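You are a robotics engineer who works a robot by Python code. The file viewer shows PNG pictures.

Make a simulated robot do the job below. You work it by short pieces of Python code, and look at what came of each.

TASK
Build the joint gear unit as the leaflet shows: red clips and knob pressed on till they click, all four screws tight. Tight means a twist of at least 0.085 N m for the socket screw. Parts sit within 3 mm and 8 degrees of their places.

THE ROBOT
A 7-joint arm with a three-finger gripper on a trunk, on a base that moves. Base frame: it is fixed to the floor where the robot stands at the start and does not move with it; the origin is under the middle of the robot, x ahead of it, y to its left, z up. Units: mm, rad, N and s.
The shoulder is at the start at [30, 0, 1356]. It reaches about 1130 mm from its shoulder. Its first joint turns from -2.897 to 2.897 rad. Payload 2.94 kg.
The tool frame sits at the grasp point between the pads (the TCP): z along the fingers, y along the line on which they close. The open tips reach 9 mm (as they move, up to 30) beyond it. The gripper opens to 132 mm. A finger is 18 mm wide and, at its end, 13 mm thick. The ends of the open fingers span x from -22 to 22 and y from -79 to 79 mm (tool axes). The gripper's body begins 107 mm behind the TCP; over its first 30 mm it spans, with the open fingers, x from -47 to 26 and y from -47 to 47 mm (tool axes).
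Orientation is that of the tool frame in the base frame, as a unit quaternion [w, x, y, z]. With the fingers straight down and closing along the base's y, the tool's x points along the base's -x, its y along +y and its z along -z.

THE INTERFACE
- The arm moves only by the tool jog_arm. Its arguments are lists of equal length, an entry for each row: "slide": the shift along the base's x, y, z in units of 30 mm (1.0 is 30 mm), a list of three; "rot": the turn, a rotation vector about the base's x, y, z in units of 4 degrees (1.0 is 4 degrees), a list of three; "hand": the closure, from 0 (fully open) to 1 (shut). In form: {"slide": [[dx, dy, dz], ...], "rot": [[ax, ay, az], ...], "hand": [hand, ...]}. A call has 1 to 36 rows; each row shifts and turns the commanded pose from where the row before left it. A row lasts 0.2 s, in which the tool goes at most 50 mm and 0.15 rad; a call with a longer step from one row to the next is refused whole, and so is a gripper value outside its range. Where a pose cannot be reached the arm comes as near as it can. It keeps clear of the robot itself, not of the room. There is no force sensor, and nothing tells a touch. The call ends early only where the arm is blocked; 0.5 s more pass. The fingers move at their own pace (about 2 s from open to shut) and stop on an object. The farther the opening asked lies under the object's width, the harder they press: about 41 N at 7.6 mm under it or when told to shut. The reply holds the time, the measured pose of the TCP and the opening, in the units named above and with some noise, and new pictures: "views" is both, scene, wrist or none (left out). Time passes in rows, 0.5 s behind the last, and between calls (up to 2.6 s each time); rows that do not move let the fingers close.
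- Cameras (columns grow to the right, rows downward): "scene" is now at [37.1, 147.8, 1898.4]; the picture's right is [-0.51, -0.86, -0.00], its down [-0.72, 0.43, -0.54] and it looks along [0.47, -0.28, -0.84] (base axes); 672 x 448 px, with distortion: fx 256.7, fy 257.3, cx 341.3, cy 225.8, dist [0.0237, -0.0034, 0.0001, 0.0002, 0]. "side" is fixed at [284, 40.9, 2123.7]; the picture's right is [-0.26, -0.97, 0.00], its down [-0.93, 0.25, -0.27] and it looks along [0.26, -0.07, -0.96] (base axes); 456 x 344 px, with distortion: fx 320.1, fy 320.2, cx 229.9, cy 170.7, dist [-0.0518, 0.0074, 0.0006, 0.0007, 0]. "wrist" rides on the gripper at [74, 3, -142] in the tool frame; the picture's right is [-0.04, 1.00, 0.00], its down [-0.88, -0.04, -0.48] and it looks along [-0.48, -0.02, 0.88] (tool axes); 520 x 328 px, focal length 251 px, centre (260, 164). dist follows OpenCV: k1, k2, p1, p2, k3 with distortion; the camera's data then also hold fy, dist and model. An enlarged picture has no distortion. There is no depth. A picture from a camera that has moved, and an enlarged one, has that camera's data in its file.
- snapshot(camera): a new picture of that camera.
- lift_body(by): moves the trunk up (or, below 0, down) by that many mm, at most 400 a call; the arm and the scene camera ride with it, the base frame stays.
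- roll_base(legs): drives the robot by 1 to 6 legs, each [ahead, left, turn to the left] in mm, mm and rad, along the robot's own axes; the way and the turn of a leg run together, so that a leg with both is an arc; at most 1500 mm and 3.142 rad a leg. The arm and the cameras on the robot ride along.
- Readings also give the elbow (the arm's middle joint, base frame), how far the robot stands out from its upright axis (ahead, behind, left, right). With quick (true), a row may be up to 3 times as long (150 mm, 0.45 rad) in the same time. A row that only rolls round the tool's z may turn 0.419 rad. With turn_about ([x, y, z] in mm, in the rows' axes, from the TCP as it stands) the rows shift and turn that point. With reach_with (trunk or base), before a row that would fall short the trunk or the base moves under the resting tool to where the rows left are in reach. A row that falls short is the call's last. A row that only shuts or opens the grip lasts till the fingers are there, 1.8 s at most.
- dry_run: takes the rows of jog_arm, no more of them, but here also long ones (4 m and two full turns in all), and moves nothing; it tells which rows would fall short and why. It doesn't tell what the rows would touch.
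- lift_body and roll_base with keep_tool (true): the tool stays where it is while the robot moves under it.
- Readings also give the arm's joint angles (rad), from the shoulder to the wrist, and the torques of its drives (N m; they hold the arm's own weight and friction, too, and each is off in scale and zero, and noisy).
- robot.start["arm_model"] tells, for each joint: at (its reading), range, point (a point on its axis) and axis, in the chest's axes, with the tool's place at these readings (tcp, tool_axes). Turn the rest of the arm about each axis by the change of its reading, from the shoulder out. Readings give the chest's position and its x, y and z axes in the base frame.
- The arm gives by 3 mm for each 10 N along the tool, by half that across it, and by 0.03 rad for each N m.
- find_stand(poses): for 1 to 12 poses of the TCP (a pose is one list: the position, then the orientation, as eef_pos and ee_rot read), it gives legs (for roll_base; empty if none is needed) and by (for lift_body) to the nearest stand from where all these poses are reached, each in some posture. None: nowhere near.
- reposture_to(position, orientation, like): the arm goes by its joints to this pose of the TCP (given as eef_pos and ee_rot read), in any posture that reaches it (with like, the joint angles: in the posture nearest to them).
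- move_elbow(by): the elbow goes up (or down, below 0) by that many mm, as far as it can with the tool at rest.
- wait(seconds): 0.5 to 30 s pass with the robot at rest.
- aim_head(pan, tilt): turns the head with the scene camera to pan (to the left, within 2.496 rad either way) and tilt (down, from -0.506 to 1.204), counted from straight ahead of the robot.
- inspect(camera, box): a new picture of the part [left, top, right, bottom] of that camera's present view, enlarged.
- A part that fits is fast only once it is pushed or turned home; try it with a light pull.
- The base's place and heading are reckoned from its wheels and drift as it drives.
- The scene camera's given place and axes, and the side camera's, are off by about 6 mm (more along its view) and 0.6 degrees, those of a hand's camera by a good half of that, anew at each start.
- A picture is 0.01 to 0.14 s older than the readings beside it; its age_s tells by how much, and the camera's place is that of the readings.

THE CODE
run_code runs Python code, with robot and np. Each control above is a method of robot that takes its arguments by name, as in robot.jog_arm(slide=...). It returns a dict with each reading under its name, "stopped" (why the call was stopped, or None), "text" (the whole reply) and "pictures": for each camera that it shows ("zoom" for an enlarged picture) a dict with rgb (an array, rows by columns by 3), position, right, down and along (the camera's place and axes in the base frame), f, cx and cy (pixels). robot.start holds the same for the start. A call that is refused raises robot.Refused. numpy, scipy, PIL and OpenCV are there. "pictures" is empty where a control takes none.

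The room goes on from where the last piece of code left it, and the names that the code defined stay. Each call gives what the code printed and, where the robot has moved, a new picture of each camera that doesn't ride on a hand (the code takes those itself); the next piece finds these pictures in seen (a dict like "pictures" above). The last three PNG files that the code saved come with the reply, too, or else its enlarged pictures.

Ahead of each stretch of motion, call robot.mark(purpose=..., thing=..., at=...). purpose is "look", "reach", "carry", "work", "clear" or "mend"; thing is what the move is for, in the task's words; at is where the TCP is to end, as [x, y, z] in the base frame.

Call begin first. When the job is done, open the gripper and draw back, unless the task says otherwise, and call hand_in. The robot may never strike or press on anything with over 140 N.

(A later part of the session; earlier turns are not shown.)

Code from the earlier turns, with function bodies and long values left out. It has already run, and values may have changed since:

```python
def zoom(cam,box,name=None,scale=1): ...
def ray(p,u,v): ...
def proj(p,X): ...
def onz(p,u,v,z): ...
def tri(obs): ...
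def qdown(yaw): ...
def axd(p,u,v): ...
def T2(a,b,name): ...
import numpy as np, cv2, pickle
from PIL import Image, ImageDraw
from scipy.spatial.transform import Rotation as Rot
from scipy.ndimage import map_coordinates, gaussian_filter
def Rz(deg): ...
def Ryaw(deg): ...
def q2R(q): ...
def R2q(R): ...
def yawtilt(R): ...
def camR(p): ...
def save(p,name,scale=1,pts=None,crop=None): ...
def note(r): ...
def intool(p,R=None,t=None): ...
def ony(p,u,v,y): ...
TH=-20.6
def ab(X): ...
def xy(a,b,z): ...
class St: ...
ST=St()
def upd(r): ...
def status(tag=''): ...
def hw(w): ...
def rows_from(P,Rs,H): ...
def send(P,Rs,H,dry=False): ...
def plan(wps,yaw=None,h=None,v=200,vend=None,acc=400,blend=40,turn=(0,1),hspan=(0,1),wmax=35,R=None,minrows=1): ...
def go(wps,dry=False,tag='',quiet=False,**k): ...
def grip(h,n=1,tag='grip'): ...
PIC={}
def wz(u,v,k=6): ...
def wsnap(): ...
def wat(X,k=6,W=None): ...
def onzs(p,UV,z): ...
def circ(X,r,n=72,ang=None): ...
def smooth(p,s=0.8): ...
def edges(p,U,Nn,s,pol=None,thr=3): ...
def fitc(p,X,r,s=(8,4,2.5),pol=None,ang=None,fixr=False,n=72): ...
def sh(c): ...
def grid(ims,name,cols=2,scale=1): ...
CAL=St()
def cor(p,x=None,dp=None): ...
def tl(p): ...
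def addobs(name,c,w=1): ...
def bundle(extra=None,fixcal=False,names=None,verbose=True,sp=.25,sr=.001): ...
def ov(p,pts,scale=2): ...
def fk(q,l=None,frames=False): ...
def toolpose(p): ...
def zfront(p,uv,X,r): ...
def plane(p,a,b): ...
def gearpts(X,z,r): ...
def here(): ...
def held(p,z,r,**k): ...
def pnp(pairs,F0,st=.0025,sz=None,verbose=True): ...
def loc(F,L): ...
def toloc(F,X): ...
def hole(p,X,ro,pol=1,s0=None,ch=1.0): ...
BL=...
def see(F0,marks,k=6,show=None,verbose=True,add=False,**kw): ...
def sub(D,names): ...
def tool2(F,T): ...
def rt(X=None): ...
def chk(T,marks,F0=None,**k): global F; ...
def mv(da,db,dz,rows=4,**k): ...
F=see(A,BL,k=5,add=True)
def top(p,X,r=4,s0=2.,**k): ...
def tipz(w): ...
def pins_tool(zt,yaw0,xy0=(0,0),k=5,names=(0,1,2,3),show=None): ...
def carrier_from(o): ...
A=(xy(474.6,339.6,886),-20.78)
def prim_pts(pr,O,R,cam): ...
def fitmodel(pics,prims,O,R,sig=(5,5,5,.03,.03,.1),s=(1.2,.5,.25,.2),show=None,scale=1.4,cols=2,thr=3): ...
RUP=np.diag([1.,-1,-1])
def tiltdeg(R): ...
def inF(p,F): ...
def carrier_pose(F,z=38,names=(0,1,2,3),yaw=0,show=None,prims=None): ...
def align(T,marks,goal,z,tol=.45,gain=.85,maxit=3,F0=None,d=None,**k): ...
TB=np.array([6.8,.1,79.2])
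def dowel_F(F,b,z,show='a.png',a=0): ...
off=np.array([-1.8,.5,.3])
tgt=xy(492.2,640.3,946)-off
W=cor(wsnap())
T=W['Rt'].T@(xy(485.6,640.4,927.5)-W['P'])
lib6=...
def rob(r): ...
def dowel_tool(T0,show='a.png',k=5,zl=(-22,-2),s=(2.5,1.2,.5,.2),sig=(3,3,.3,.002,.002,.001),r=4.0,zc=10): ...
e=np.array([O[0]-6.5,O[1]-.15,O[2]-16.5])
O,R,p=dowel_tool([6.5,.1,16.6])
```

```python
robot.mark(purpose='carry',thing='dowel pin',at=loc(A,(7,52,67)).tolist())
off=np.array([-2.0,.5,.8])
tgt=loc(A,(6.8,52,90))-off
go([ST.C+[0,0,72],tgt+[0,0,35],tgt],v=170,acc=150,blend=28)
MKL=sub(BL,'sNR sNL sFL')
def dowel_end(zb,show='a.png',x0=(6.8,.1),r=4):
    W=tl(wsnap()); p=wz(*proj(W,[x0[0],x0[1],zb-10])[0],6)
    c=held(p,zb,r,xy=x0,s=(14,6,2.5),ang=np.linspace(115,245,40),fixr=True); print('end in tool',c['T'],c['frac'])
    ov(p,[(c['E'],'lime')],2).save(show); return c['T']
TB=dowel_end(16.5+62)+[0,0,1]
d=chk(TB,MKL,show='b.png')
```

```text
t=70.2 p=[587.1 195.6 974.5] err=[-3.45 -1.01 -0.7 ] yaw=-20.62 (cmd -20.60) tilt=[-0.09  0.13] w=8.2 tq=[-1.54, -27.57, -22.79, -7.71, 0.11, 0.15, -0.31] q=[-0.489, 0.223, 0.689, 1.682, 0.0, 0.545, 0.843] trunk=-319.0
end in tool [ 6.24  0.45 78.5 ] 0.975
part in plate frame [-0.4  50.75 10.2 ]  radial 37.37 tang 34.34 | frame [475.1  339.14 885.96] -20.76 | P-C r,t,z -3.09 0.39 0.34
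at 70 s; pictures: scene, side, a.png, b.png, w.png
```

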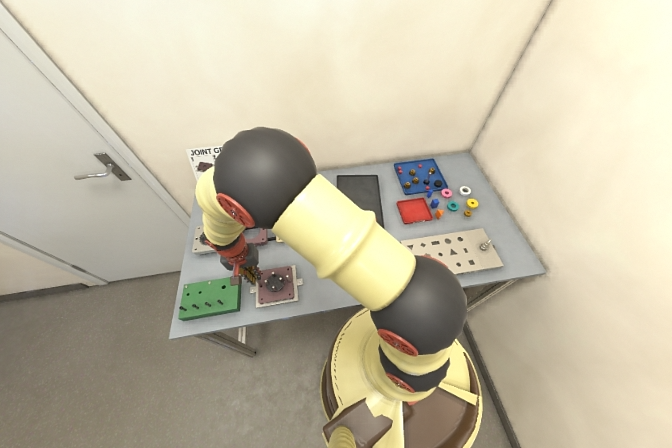

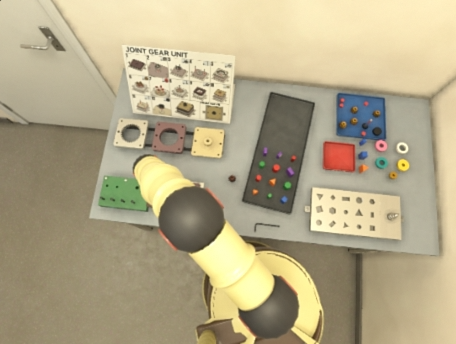

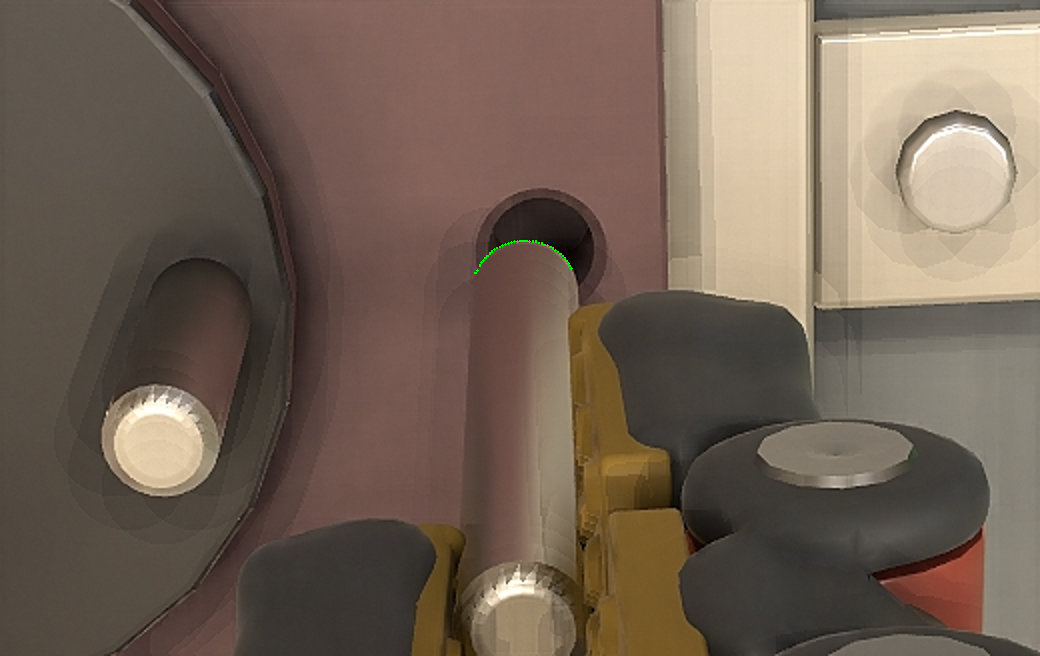

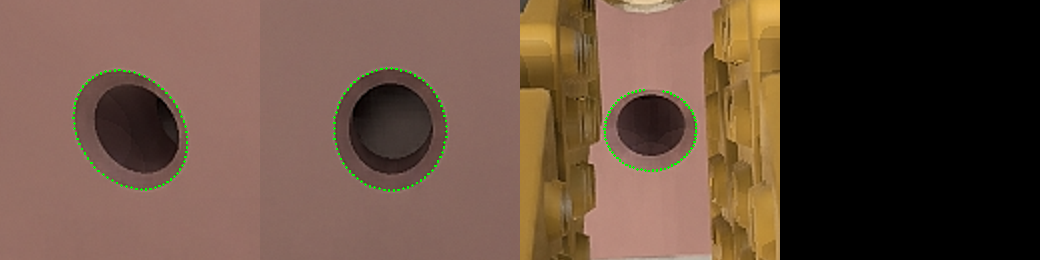

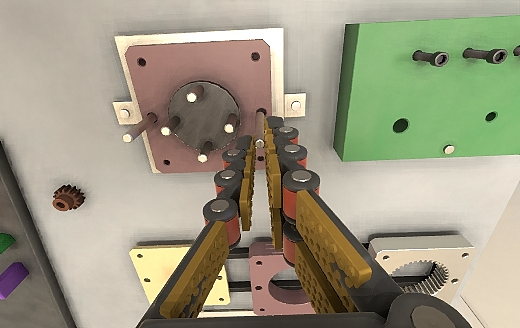

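```python
OFFM=np.array([-1.5,.8,.9])  # usual settled offset: radial, tangential, up
def offtrue():
    o=loc(A,toloc(F,ST.W['P']))-ST.C; er,et=rt(); return np.array([o@er,o@et,o[2]])
def align(T,marks,goal,z,tol=.45,maxit=3,F0=None,d=None,ztol=1.6,**k):
    if d is None: d=tool2(F,T)
    for i in range(maxit):
        e=np.r_[np.array(goal)-d[:2],z-d[2]]
        if np.hypot(*e[:2])<tol and abs(e[2])<ztol: break
        o=offtrue()-OFFM; er,et=rt(); o=o[0]*er+o[1]*et+[0,0,o[2]]
        step=Rz(A[1])@e+(.7 if abs(e[2])>3 else .3)*o
        go([ST.C+step],minrows=max(4,int(abs(e[2])/2)),quiet=True)
        d=chk(T,marks,F0,**k); print('   off',offtrue())
    return d
print(offtrue())
d=align(TB,MKL,(0,52),2.0)
dowel_end(78.5)
if np.hypot(d[0],d[1]-52)<.6:
    mv(-d[0]*.5,(52-d[1])*.5,-12.3-d[2],rows=8)
    d=chk(TB,MKL); print(offtrue())
save(wz(260,140,4),'b.png',2)
```

```text
[-3.34  1.06  0.5 ]
part in plate frame [ 0.14 52.46  2.42]  radial 39.08 tang 35.00 | frame [473.84 340.1  885.36] -20.82 | P-C r,t,z -1.53 1.86 0.43
   off [-1.67  1.01  1.2 ]
part in plate frame [-0.14 52.35  2.4 ]  radial 38.80 tang 35.14 | frame [473.86 340.13 885.37] -20.82 | P-C r,t,z -1.26 2.15 0.76
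   off [-1.44  1.3   1.51]
end in tool [ 8.23 -0.36 78.5 ] 0.725
 t=74.0 p=[587.8 198.2 953.3] err=[-1.97  1.53  1.61] yaw=-20.62 (cmd -20.60) tilt=[-0.23  0.04] w=8.2 tq=[-0.39, -27.22, -21.47, -6.06, -0.16, 0.05, -0.13] q=[-0.492, 0.262, 0.707, 1.663, -0.003, 0.506, 0.85] trunk=-319.0
part in plate frame [ -0.56  52.48 -12.88]  radial 38.59 tang 35.58 | frame [474.07 340.19 886.8 ] -20.79 | P-C r,t,z -1.37 2.80 1.67
[-1.56  2.03  0.94]
at 74 s; pictures: scene, side, a.png, w.png, b.png
```

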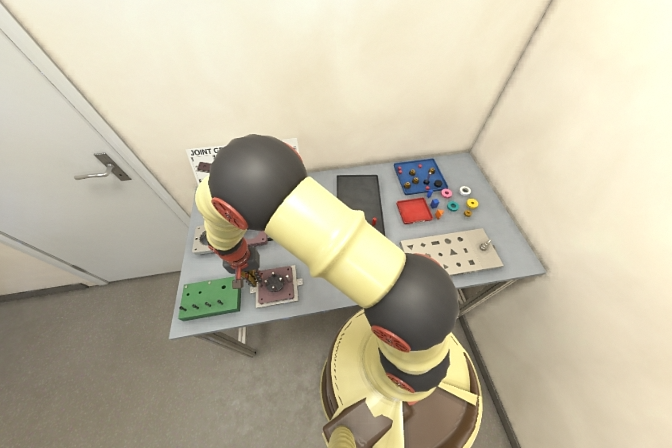

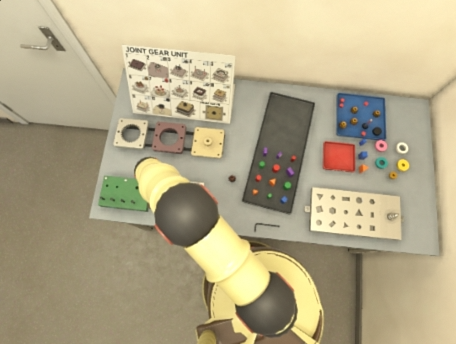

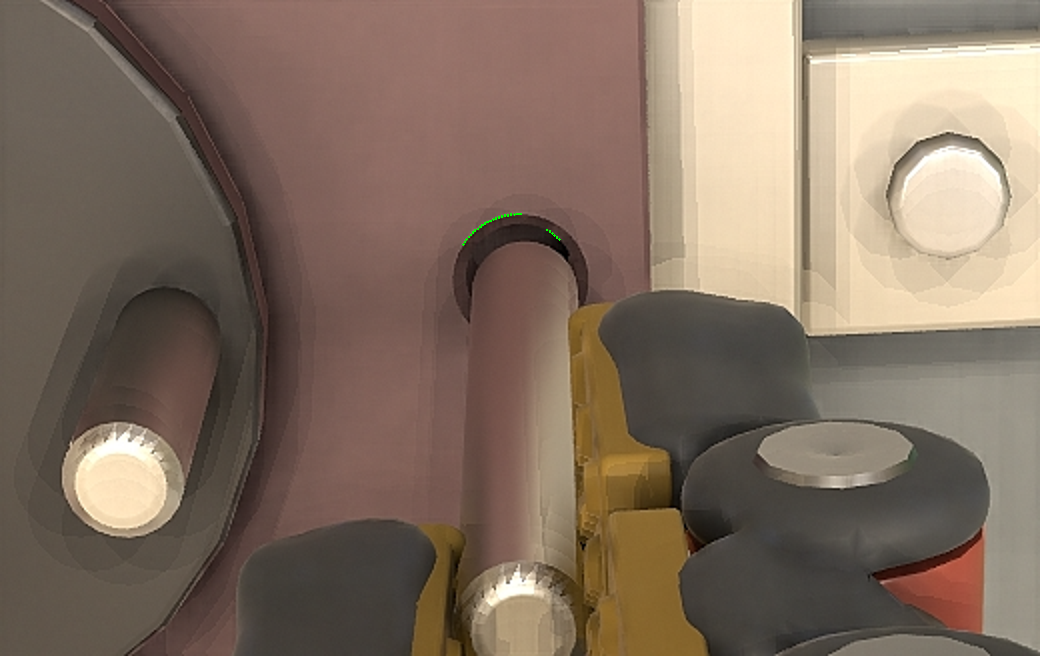

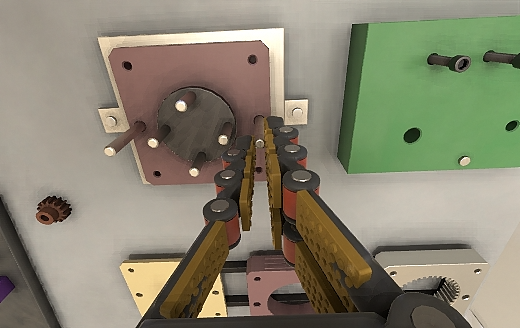

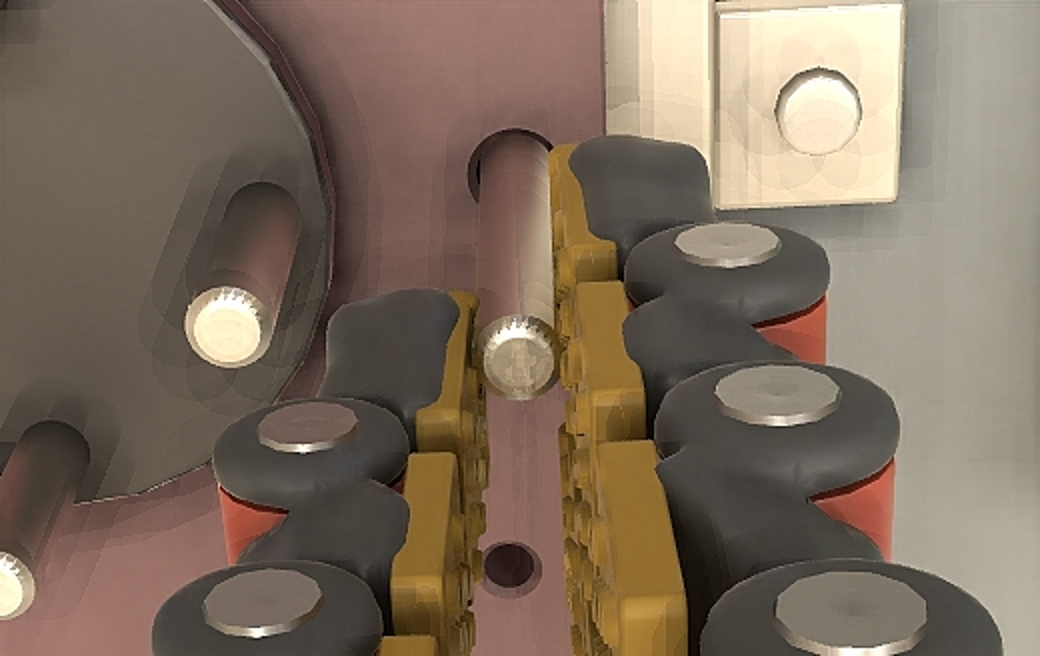

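```python
robot.mark(purpose='clear',thing='dowel pin',at=ST.C.tolist())
grip(hw(14))
d=chk(TB,MKL); FdL=F
def pin_F(F,a,b,z,zl,k=4,r=4,sig=(2,2,1,.03,.03,.001),pics=None):
    W=inF(wsnap(),F); p=inF(wz(*proj(W,[a,b,z+zl[0]/2])[0],k),F); return p
PIC['dowA']=[pin_F(F,0,52,51,(-50,0),4),pin_F(F,0,-52,51,(-50,0),4)]
def fit_dowel(pics,b,z=51,show=None):
    """dowel that stands in its hole: pivot at the hole, lean free"""
    PR=[dict(t='c',c=(0,0,z+6),r=4,pol=-1),dict(t='s',c=(0,0),r=4,z=(14,z+3),n=30)]
    best=None
    for tx,ty in [(0,0),(.02,0),(-.02,0),(0,.02),(0,-.02)]:
        O,R,inf=fitmodel(pics,PR,[0,b,-6],Rot.from_rotvec([tx,ty,0]).as_matrix(),sig=(.1,.1,.6,.03,.03,.001),s=(1.2,.6,.3,.2))
        if best is None or inf['inl']-inf['rms']*2>best[2]['inl']-best[2]['rms']*2: best=(O,R,inf)
    O,R,inf=fitmodel(pics,PR,best[0],best[1],sig=(.1,.1,.6,.03,.03,.001),s=(.2,),show=show,scale=1.4)
    print('dowel top',O+R@[0,0,z+7],'lean',tiltdeg(R),'foot',O,inf['inl'],inf['rms']); return O+R@[0,0,z+7]
fit_dowel(PIC['dowA'][:1],52,show='a.png'); fit_dowel(PIC['dowA'][1:],-52,show='b.png')
g2=cor(PIC['green2W']); g0=cor(PIC['plates0'][2])
for n,uv2,uv0 in [('NR',(562,506),(184,1062-918)),('dL',(711,552),(524,1180-918)),('FL',(690,600),(453,1297-918))]:
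    X,e=tri([(g2,uv2[0]/2,uv2[1]/2),(g0,uv0[0]/1.4,uv0[1]/1.4)]); print(n,ab(X),e)
```

```text
grip t=74.9 p=[585.7 197.3 951.5] err=[-4.07  0.63 -0.19] yaw=-20.62 (cmd -20.60) tilt=[-0.09  0.13] w=14.4 tq=[-1.29, -28.09, -21.88, -7.76, -0.05, -0.02, -0.29] q=[-0.49, 0.264, 0.709, 1.663, 0.002, 0.504, 0.841] trunk=-319.0
part in plate frame [ -0.73  52.03 -13.74]  radial 38.17 tang 35.36 | frame [473.57 339.15 886.06] -20.85 | P-C r,t,z -2.76 2.09 0.02
dowel top [ 0.18 52.09 51.41] lean [0.11 0.05] foot [ 0.07 52.05 -6.59] 0.88 0.036
dowel top [  0.86 -53.05  50.21] lean [ 0.81 -1.06] foot [  0.04 -51.98  -7.78] 0.86 0.041
NR [666.38 539.88 894.14] [0.01 0.01]
dL [719.44 643.84 891.23] [0.15 0.15]
FL [755.45 630.18 901.26] [1.2 1.2]
at 75 s; pictures: scene, side, w.png, a.png, b.png
```

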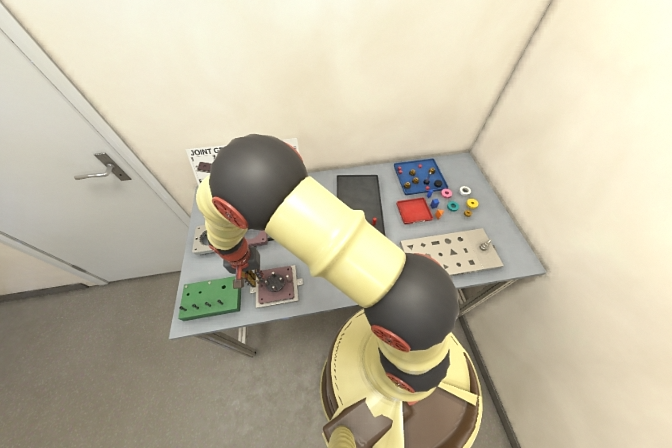

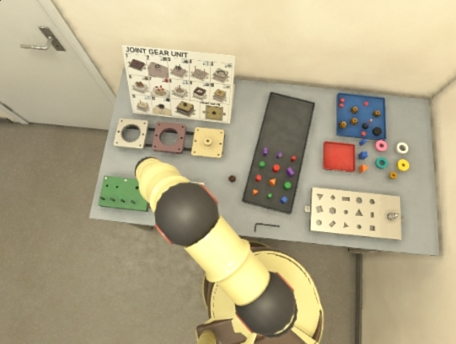

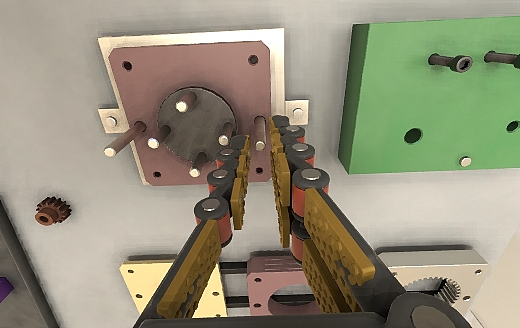

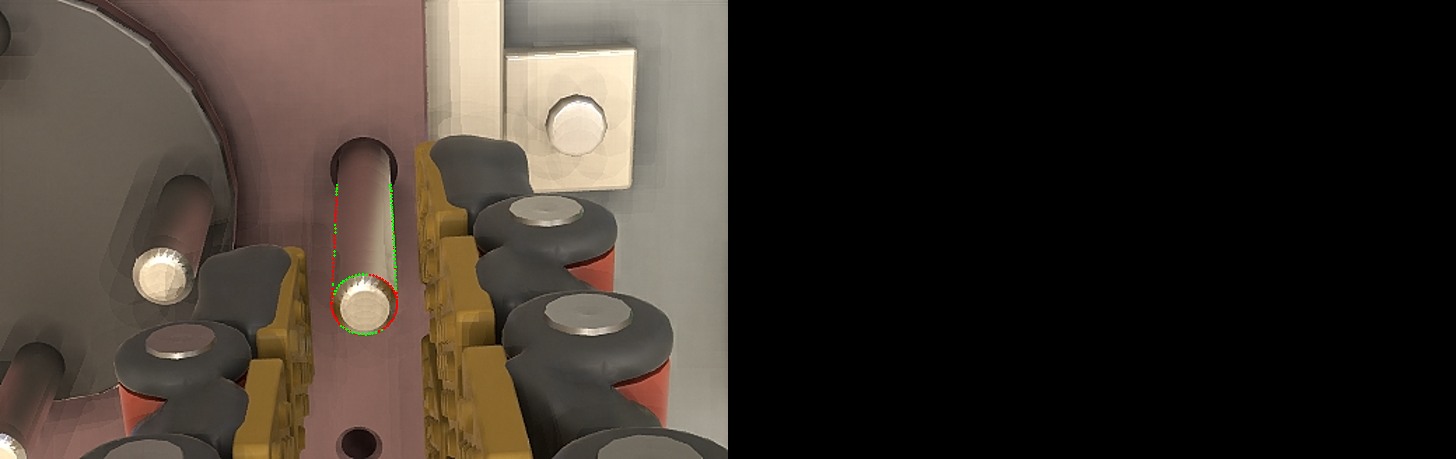

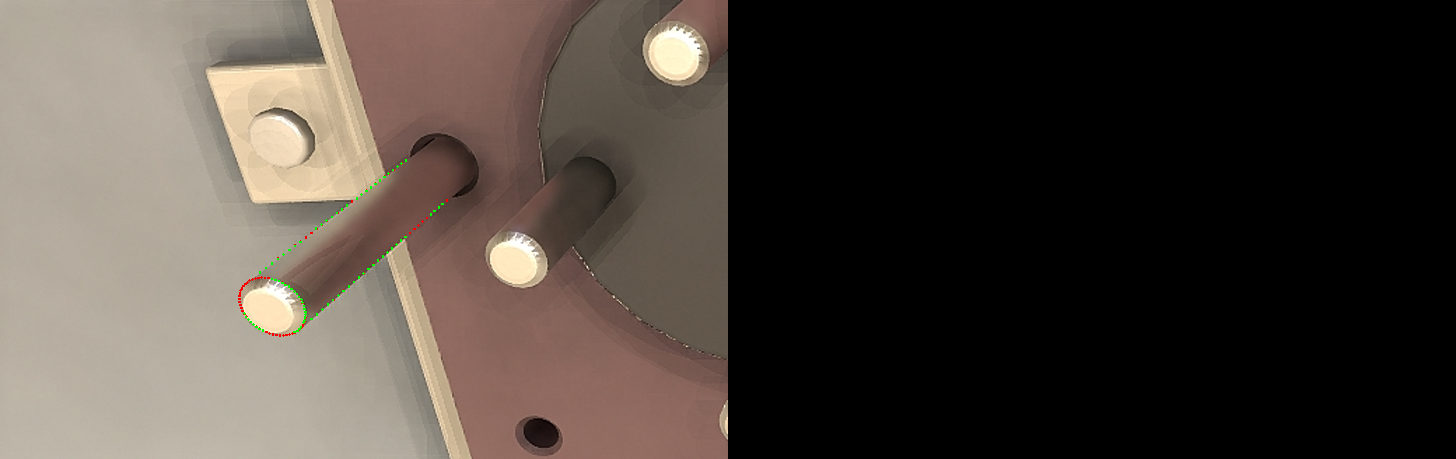

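```python
off=np.array([-2.0,.5,.3])
tgt=xy(716,590,950)-off
robot.mark(purpose='reach',thing='ring gear',at=xy(716,590,885).tolist())
wp=[ST.C+[0,0,50],tgt+[0,0,35],tgt]
go(wp,h=0,hspan=(.15,1),v=200,acc=170,blend=30,dry=True)
go(wp,h=0,hspan=(.15,1),v=200,acc=170,blend=30)
W=wsnap(); save(W,'a.png',2)
RL={'sNR':((-49,-49,0),4.4),'sNL':((-49,49,0),4.4),'dR':((0,-52,0),5.3),'dL':((0,52,0),5.3),'sFR':((49,-49,0),4.4),'sFL':((49,49,0),4.4)}
RG=(xy(716,590,893.5),TH)
PIC['ring0']={n:wat(loc(RG,L),6,W) for n,(L,r) in RL.items()}
grid(list(PIC['ring0'].values()),'b.png',3,1)
save(wat(RG[0],2.5,W),'c.png',2.4)
```

```text
every row is in reach
 t=78.8 p=[877.2 301.3 948.3] err=[-2.61  1.44 -1.4 ] yaw=-20.73 (cmd -20.60) tilt=[-0.04 -0.23] w=131.8 tq=[-1.2, -44.86, -28.36, -12.3, 0.15, -0.09, -0.3] q=[-0.438, 1.049, 0.269, 0.749, -0.002, 1.066, 0.791] trunk=-319.0
at 79 s; pictures: scene, side, a.png, b.png, c.png
```

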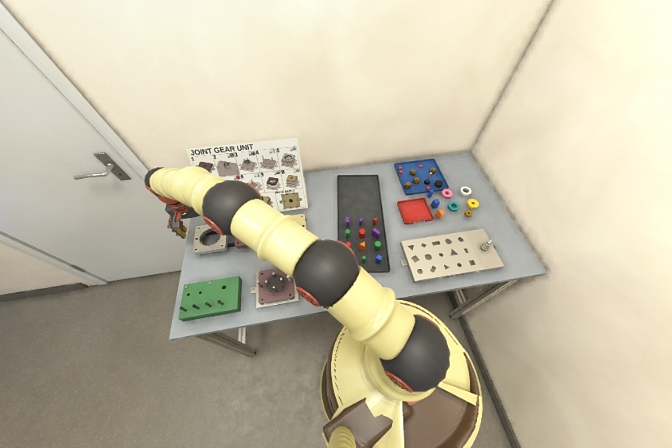

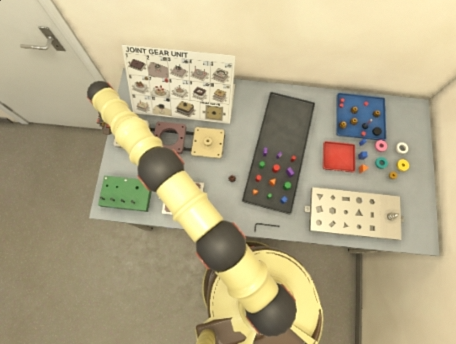

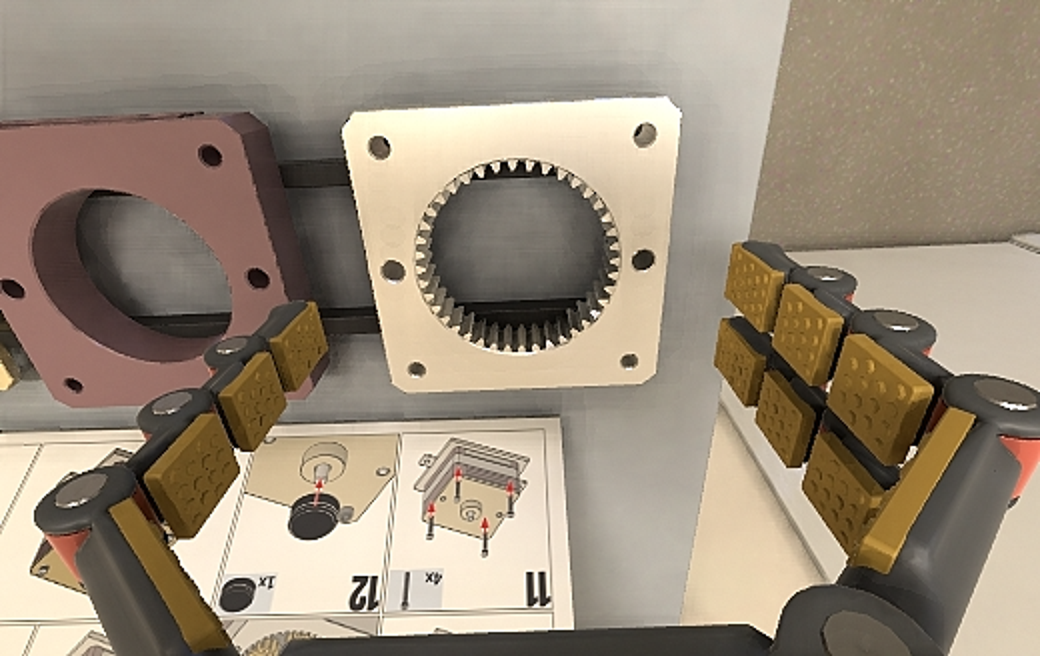

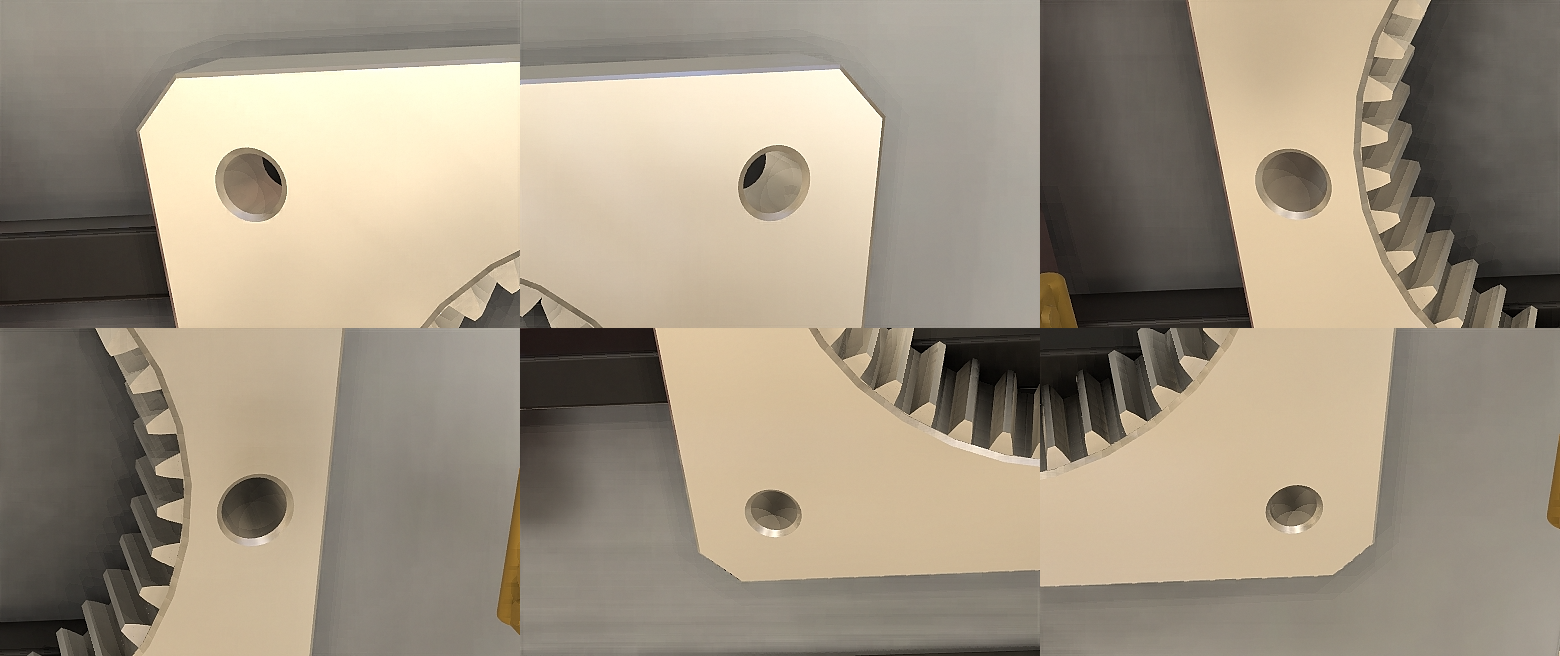

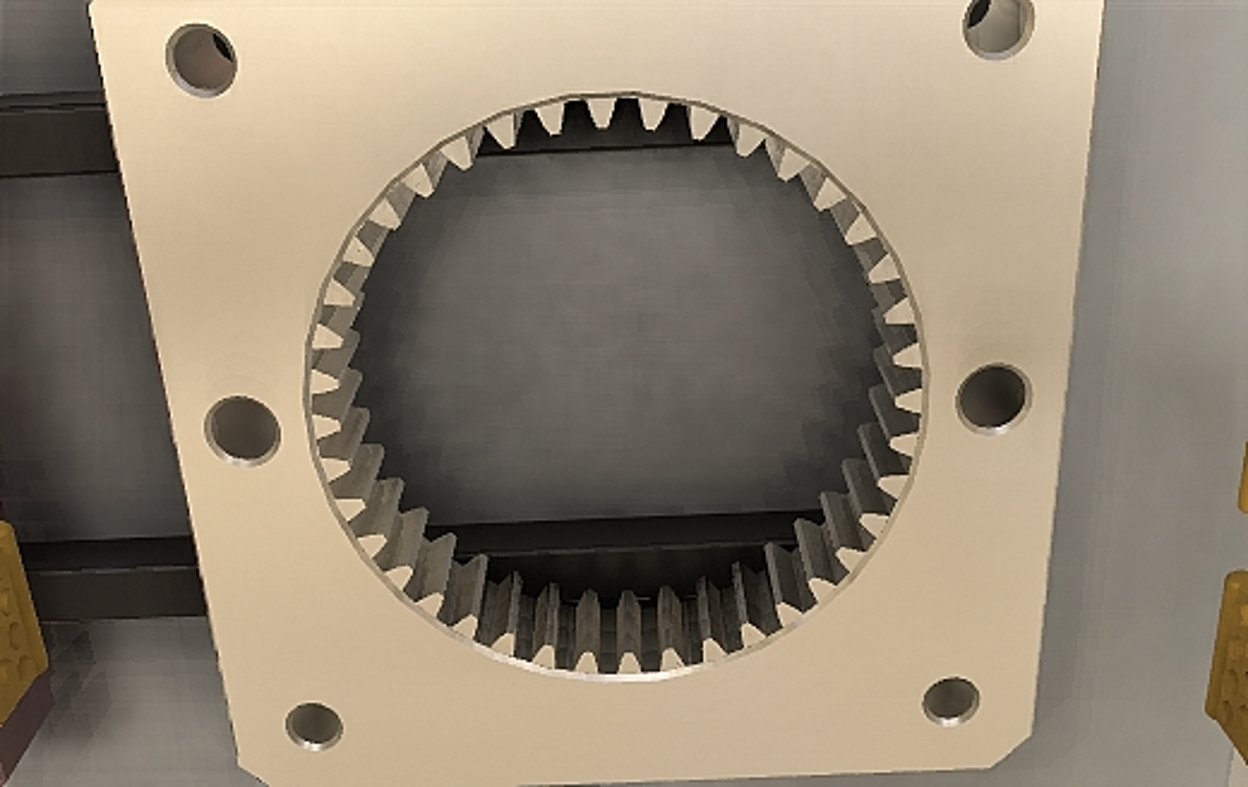

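```python
prs=[]
for n,p in PIC['ring0'].items():
    c=fitc(cor(p),loc(RG,RL[n][0]),RL[n][1],s=(22,8,3),pol=1); print(n,sh(c)); prs.append((RL[n][0],c))
FR=pnp(prs,RG)
for (L,c) in prs: print(round(c['r']*(c['p']['position'][2]-FR[0][2])/(c['p']['position'][2]-c['X'][2]),2),end=' ')
print()
p=inF(PIC['ring0']['sNR'],FR); print('corner',onz(p,138,130,-.6),onz(p,176,74,-.6))
o_,d_=ray(p,214,59); print('bottom',o_+d_*(-62-o_[0])/d_[0],o_+d_*(-54-o_[1])/d_[1])
p=inF(PIC['ring0']['sNL'],FR); print('corner',onz(p,885-520,118,-.6),onz(p,840-520,65,-.6))
pr=inF(wat(FR[0],2.5),FR)
def prof(p,C,r,n=720):
    U=proj(p,circ(C,r,n)); im=smooth(p,.6); return np.stack([map_coordinates(im[...,c],[U[:,1],U[:,0]],order=1,mode='nearest') for c in range(3)],-1)
for r,z in [(39,-1),(40,-1),(41,-1),(40,-2),(41,-2)]:
    v=prof(pr,[0,0,z],r).mean(1); f=np.fft.rfft(v); k=np.abs(f[25:60]).argmax()+25; print(r,z,k,abs(f[k]).round(),'tooth at',(-np.degrees(np.angle(f[k]))/k).round(2))
def ortho(p,C,half,res=.1):
    g=np.arange(-half,half,res); Aa,Bb=np.meshgrid(-g,-g,indexing='ij'); P=np.stack([Aa+C[0],Bb+C[1],0*Aa+C[2]],-1).reshape(-1,3); U=proj(p,P).astype(np.float32).reshape(len(g),len(g),2)
    return cv2.remap(p['rgb'],U[...,0],U[...,1],cv2.INTER_CUBIC)
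Image.fromarray(ortho(pr,[0,0,-1],50)).save('a.png')
```

```text
sNR [667.14 540.18 893.5 ] r=4.44 in=1.00 rms=0.013
sNL [667.61 638.97 893.5 ] r=4.43 in=1.00 rms=0.010
dR [715.92 537.14 893.5 ] r=4.75 in=0.65 rms=0.062
dL [716.64 641.52 893.5 ] r=4.50 in=1.00 rms=0.014
sFR [765.28 539.92 893.5 ] r=3.71 in=0.75 rms=0.058
sFL [765.58 638.21 893.5 ] r=3.73 in=0.76 rms=0.059
frame [716.11 589.36 894.35] yaw -20.91 tilt mrad [2.1  8.29] res px 1.7375
4.42 4.41 4.73 4.48 3.69 3.72 
corner [-55.75 -61.88  -0.6 ] [-61.82 -55.94  -0.6 ]
bottom [-62.   -55.78 -17.37] [-62.48 -54.   -11.06]
corner [-55.7   62.12  -0.6 ] [-61.8  56.1  -0.6]
39 -1 40 16362.0 tooth at -0.04
40 -1 40 23283.0 tooth at -0.02
41 -1 40 23607.0 tooth at -0.02
40 -2 40 20601.0 tooth at -0.05
41 -2 40 21731.0 tooth at -0.04
at 79 s; pictures: a.png
```

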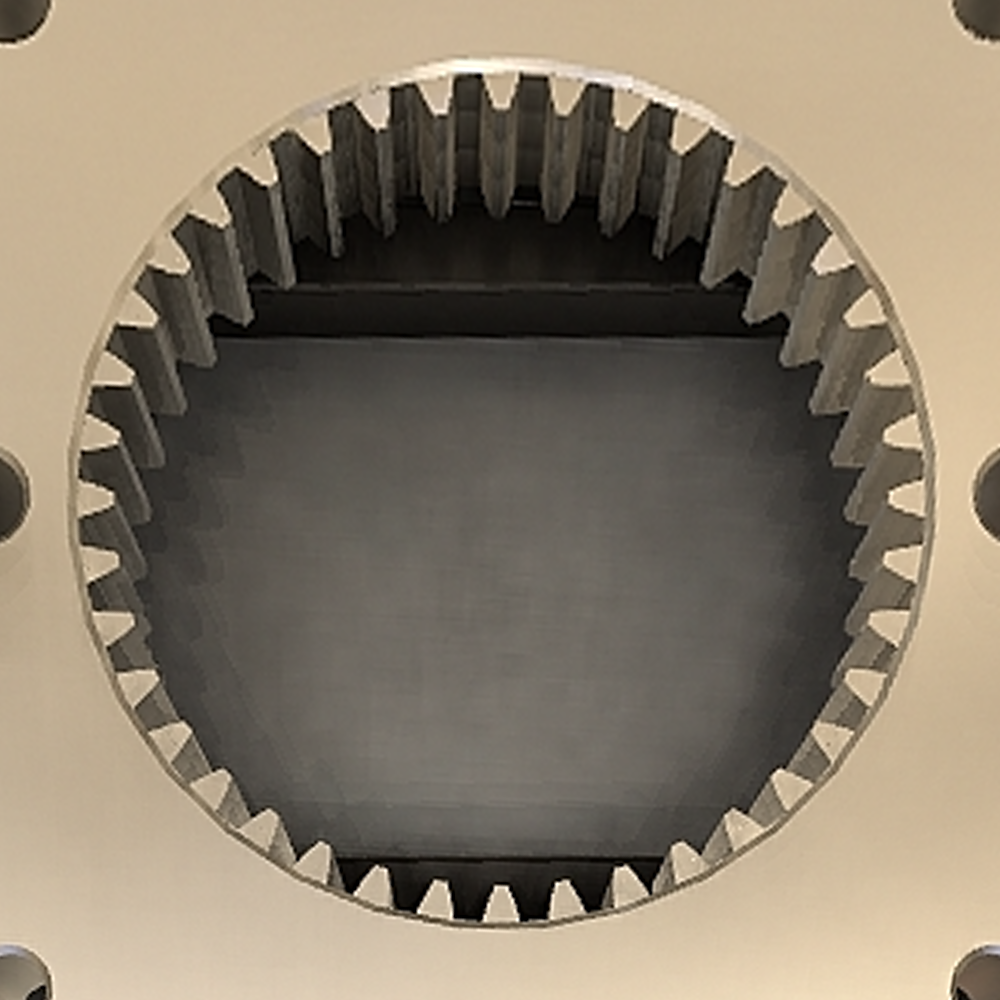

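```python
FR=see(FR[:2],RL,ch=.8,show='b.png')
off=ST.W['P']-ST.C; print(off)
tgt=FR[0]+[0,0,-8.3]
go([tgt-(off*.4+np.array([-1.8,.8,.3])*.6)],yaw=FR[1],v=60,acc=100)
RG=FR[:2]
FR=see(RG,RL,ch=.8)
print('ring top centre in tool',ST.W['Rt'].T@(FR[0]-ST.W['P']),'yaw diff',FR[1]-yawtilt(ST.W['Rt'])[0])
save(ST.W,'a.png',2)
```

```text
dL [716.63 641.52 894.35] r=5.31 in=0.85 rms=0.017 used
   sFR [765.41 539.91 894.35] r=4.41 in=0.86 rms=0.030 used
   sFL [765.73 638.24 894.35] r=4.41 in=0.88 rms=0.017 used
frame [716.16 589.39 895.02] yaw -20.90 tilt mrad [-2.22  1.37] res px 0.095
[-2.38  0.98 -1.23]
 t=81.0 p=[878.3 300.1 889.2] err=[-1.47  1.24  2.17] yaw=-20.73 (cmd -20.90) tilt=[-0.02 -0.11] w=131.8 tq=[-1.46, -44.75, -26.94, -12.21, 0.08, -0.11, -0.23] q=[-0.436, 1.14, 0.274, 0.705, -0.002, 1.014, 0.789] trunk=-319.0
   dR [715.94 536.93 895.02] r=5.34 in=0.88 rms=0.013 used
   dL [716.31 641.46 895.02] r=5.33 in=0.47 rms=0.013 dropped
   sFR [765.21 539.71 895.02] r=4.42 in=0.75 rms=0.027 used
frame [715.76 589.26 895.7 ] yaw -20.89 tilt mrad [-1.92  1.34] res px 0.08
ring top centre in tool [ 0.44 -0.19 -6.83] yaw diff -0.2458489295129418
at 81 s; pictures: scene, side, b.png, a.png
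```

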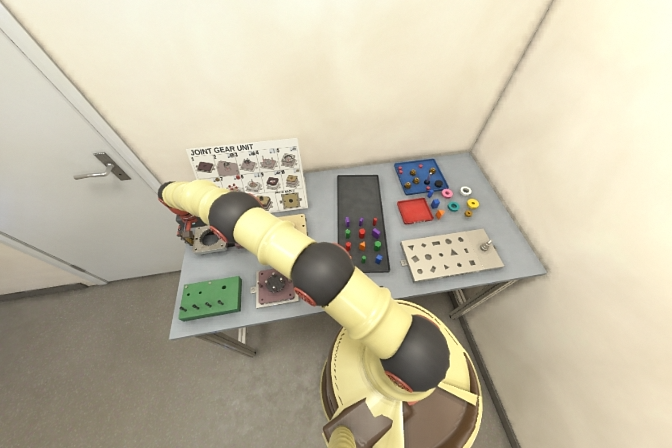

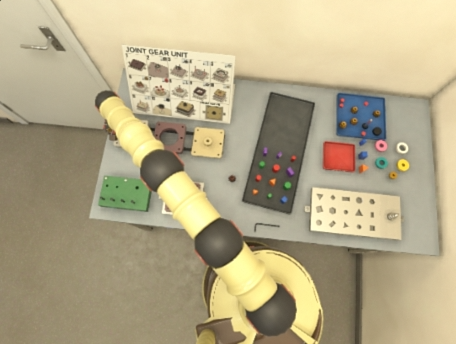

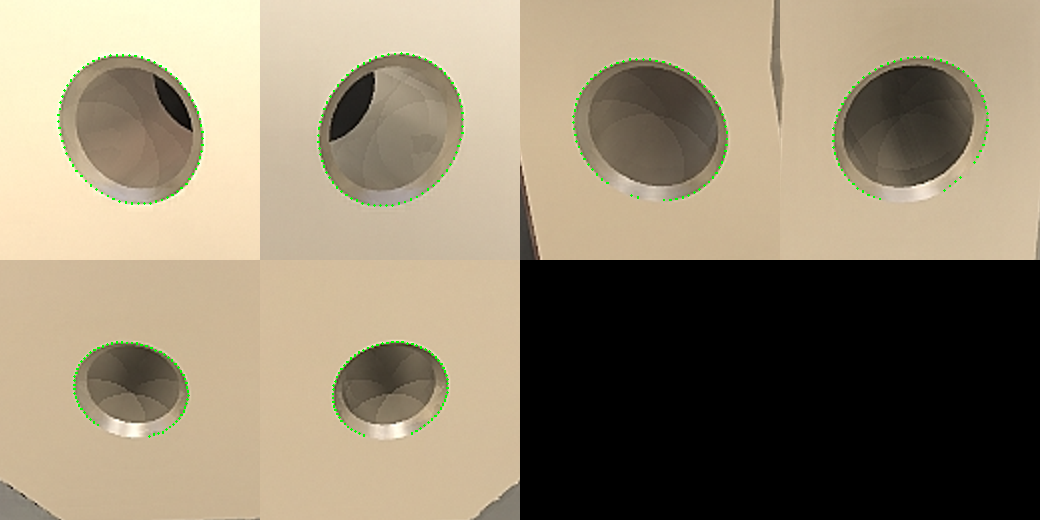

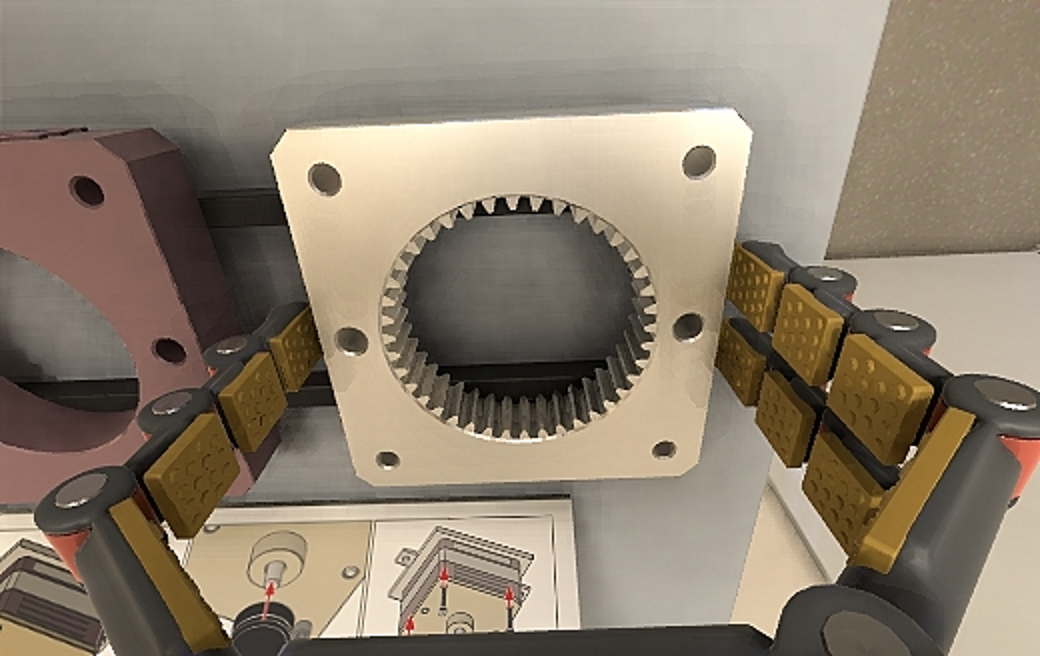

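```python
grip(hw(114))
def plate_tool(marks,z0,xy0=(0,0),ch=.8,show=None,k=6):
    """held plate's top face in the tool frame"""
    W=cor(wsnap()); y=yawtilt(W['Rt'])[0]; F0=(W['P']+W['Rt']@np.r_[xy0,z0],y)
    prs=[]
    for n,(L,ro) in marks.items():
        X=loc(F0,L); u,v=proj(W,X)[0]; c=hole(wz(u,v,k),X,ro,ch=ch)
        if c is not None and c['frac']>.6 and abs(c['r']-ro)<.2: prs.append((L,c))
    O,yy,R=pnp(prs,F0,st=.03,verbose=False); Ot=W['Rt'].T@(O-W['P']); Rt_=W['Rt'].T@R
    print('plate in tool',Ot,'tilt',tiltdeg(Rt_),'turn %.2f'%(yy-y),'holes',len(prs)); return Ot,Rt_
OR,RR=plate_tool(RL,-6.8,(.4,0))
F12=pnp([(BL[n][0],hole(p,loc(A,BL[n][0]),BL[n][1])) for n,p in [('sNR',PIC['base1'][0]),('sNL',PIC['base1'][1]),('dR',PIC['base1'][2]),('dL',PIC['base1'][4])]],A)
w2=PIC['green2W']; 
pa=inF(PIC['base1'][0],F12); pb=inF(PIC['base1'][1],F12)
for z in (-15,-16,-17): print(z,onz(pa,90/1.4,5/1.4,z),onz(inF(PIC['base1W'],F12),722/2,67/2,z),onz(inF(w2,A),277/2,59/2,z))
print(onz(pa,206/1.4,178/1.4,-.6),onz(pa,262/1.4,99/1.4,-.6))
save(wsnap(),'a.png',2)
```

```text
grip t=82.2 p=[878.  299.8 888.6] err=[-1.77  0.94  1.57] yaw=-20.98 (cmd -20.90) tilt=[-0.25 -0.07] w=123.7 tq=[-0.86, -45.47, -26.64, -10.92, 0.72, -1.34, -0.39] q=[-0.438, 1.145, 0.271, 0.698, -0.003, 1.021, 0.799] trunk=-319.0
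plate in tool [ 0.28  0.25 -6.92] tilt [-0.15 -0.04] turn 0.15 holes 5
frame [474.44 339.48 885.92] yaw -20.79 tilt mrad [-2.24  1.7 ] res px 0.1175
-15 [-69.25 -73.73 -15.  ] [-69.46  73.52 -15.  ] [-69.63  76.07 -15.  ]
-16 [-69.22 -74.08 -16.  ] [-69.43  73.88 -16.  ] [-69.65  75.64 -16.  ]
-17 [-69.19 -74.42 -17.  ] [-69.41  74.25 -17.  ] [-69.67  75.21 -17.  ]
[-55.94 -61.84  -0.6 ] [-61.95 -55.87  -0.6 ]
at 82 s; pictures: scene, side, a.png
```

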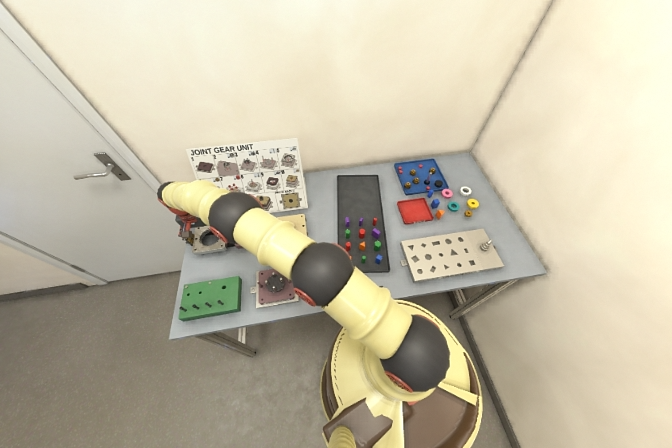

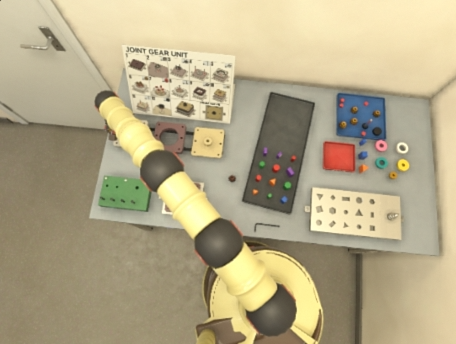

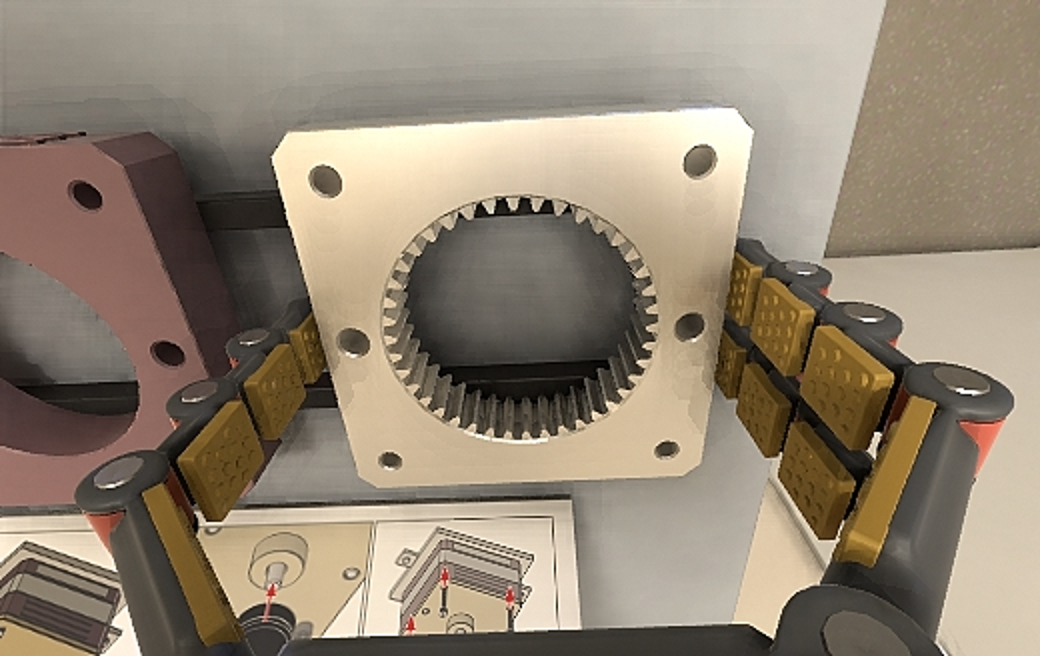

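```python
robot.mark(purpose='carry',thing='ring gear',at=loc(A,(0,0,15)).tolist())
off=np.array([-1.9,.3,0])
tgt=loc(A,(.3,-.25,81))-off
go([ST.C+[0,0,100],tgt+[0,0,22],tgt],yaw=A[1]-.15,v=160,acc=120,blend=45)
OR,RR=plate_tool(RL,-6.9,(.3,.25))
save(wsnap(),'a.png',2)
```

```text
t=86.8 p=[562.2 151.4 969.7] err=[-3.63  1.14  2.7 ] yaw=-21.09 (cmd -20.93) tilt=[-0.02 -0.11] w=123.7 tq=[-1.59, -28.01, -23.56, -8.29, -0.02, -0.14, -0.21] q=[-0.428, 0.147, 0.733, 1.782, -0.005, 0.475, 0.794] trunk=-319.0
plate in tool [ 0.31  0.26 -6.88] tilt [-0.11 -0.03] turn 0.14 holes 6
at 87 s; pictures: scene, side, a.png
```

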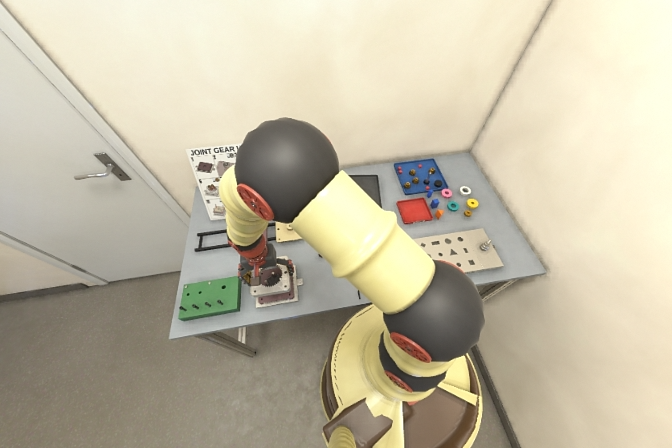

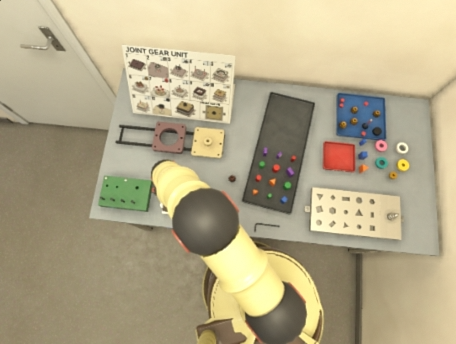

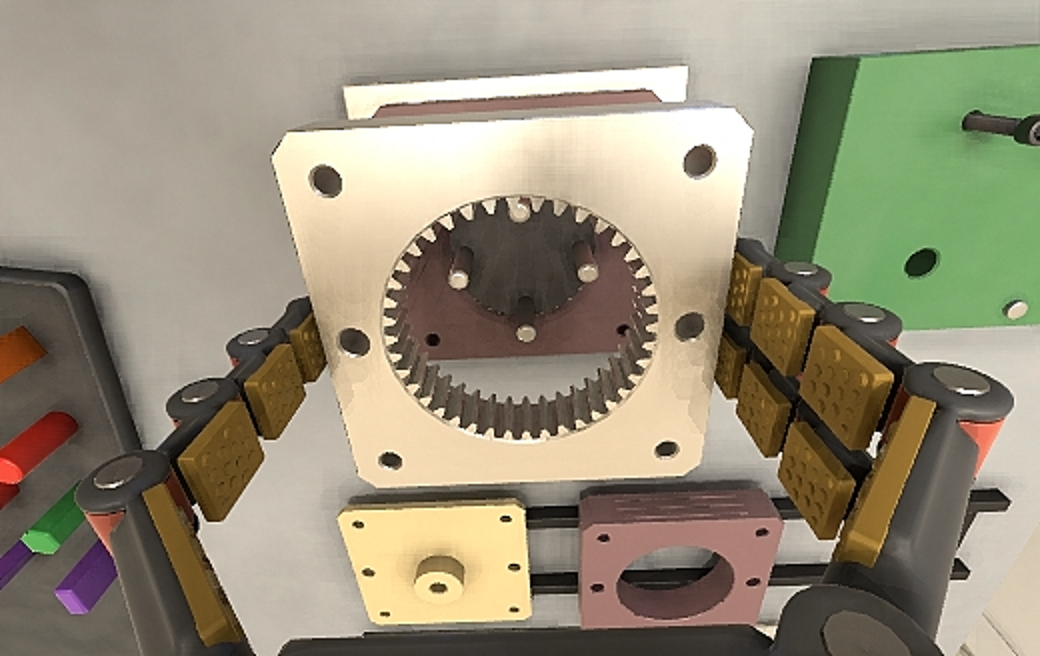

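```python
def line_off(p,pr,s=1.):
    P,Tg,E=prim_pts(pr,np.zeros(3),np.eye(3),p['position']); U=proj(p,P); t=proj(p,P+Tg*.05)-U; Nn=np.stack([t[:,1],-t[:,0]],1); Nn/=np.linalg.norm(Nn,axis=1)[:,None]
    Nn*=np.sign(((proj(p,P+E*.05)-U)*Nn).sum(1))[:,None]; sc=p['f']/np.linalg.norm(P[0]-p['position'])
    Ed,ok=edges(p,U,Nn,s*sc,pr.get('pol')); 
    if ok.sum()<4: return None
    G=onzs(p,Ed[ok],P[0,2]); e=((G-P[ok])*E[ok]).sum(1); return round(np.median(e),2),round(e.std(),2),int(ok.sum())
def fixl(a0=-69.3,b0=74.7,z=-18):
    return [dict(t='l',a=(a0,-72,z),b=(a0,-50,z),out=(-1,0,0),pol=-1),dict(t='l',a=(a0,72,z),b=(a0,50,z),out=(-1,0,0),pol=-1),
            dict(t='l',a=(-67,-b0,z),b=(-58,-b0,z),out=(0,-1,0),pol=-1,n=12),dict(t='l',a=(-67,b0,z),b=(-58,b0,z),out=(0,1,0),pol=-1,n=12)]
F11=pnp([(BL[n][0],hole(p,loc(A,BL[n][0]),BL[n][1])) for n,p in [('sNR',PIC['base0'][1]),('sNL',PIC['base0'][2]),('dR',PIC['base0'][7])]],A)
for p,Fx in [(PIC['base1'][0],F12),(PIC['base1'][1],F12),(PIC['base0'][1],F11),(PIC['base0'][2],F11),(PIC['base0'][0],F11)]:
    print([line_off(inF(p,Fx),pr) for pr in fixl()])
W=cor(wsnap())
pics=[cor(wz(*proj(W,loc(A,L))[0],6)) for L in [(-66,-62,-18),(-66,62,-18),(30,-40,15),(30,40,15),(15,0,39)]]
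grid(pics,'a.png',3,1)
```

```text
frame [474.43 339.48 886.05] yaw -20.76 tilt mrad [-0.61 -0.63] res px 0.1175
[(np.float64(-0.2), np.float64(0.03), 4), None, (np.float64(0.71), np.float64(0.01), 12), None]
[None, None, None, (np.float64(0.11), np.float64(0.01), 11)]
[None, None, (np.float64(0.66), np.float64(0.02), 5), None]
[None, None, None, None]
[(np.float64(0.25), np.float64(0.04), 15), (np.float64(0.34), np.float64(0.05), 13), None, (np.float64(-0.27), np.float64(0.07), 12)]
at 87 s; pictures: a.png
```

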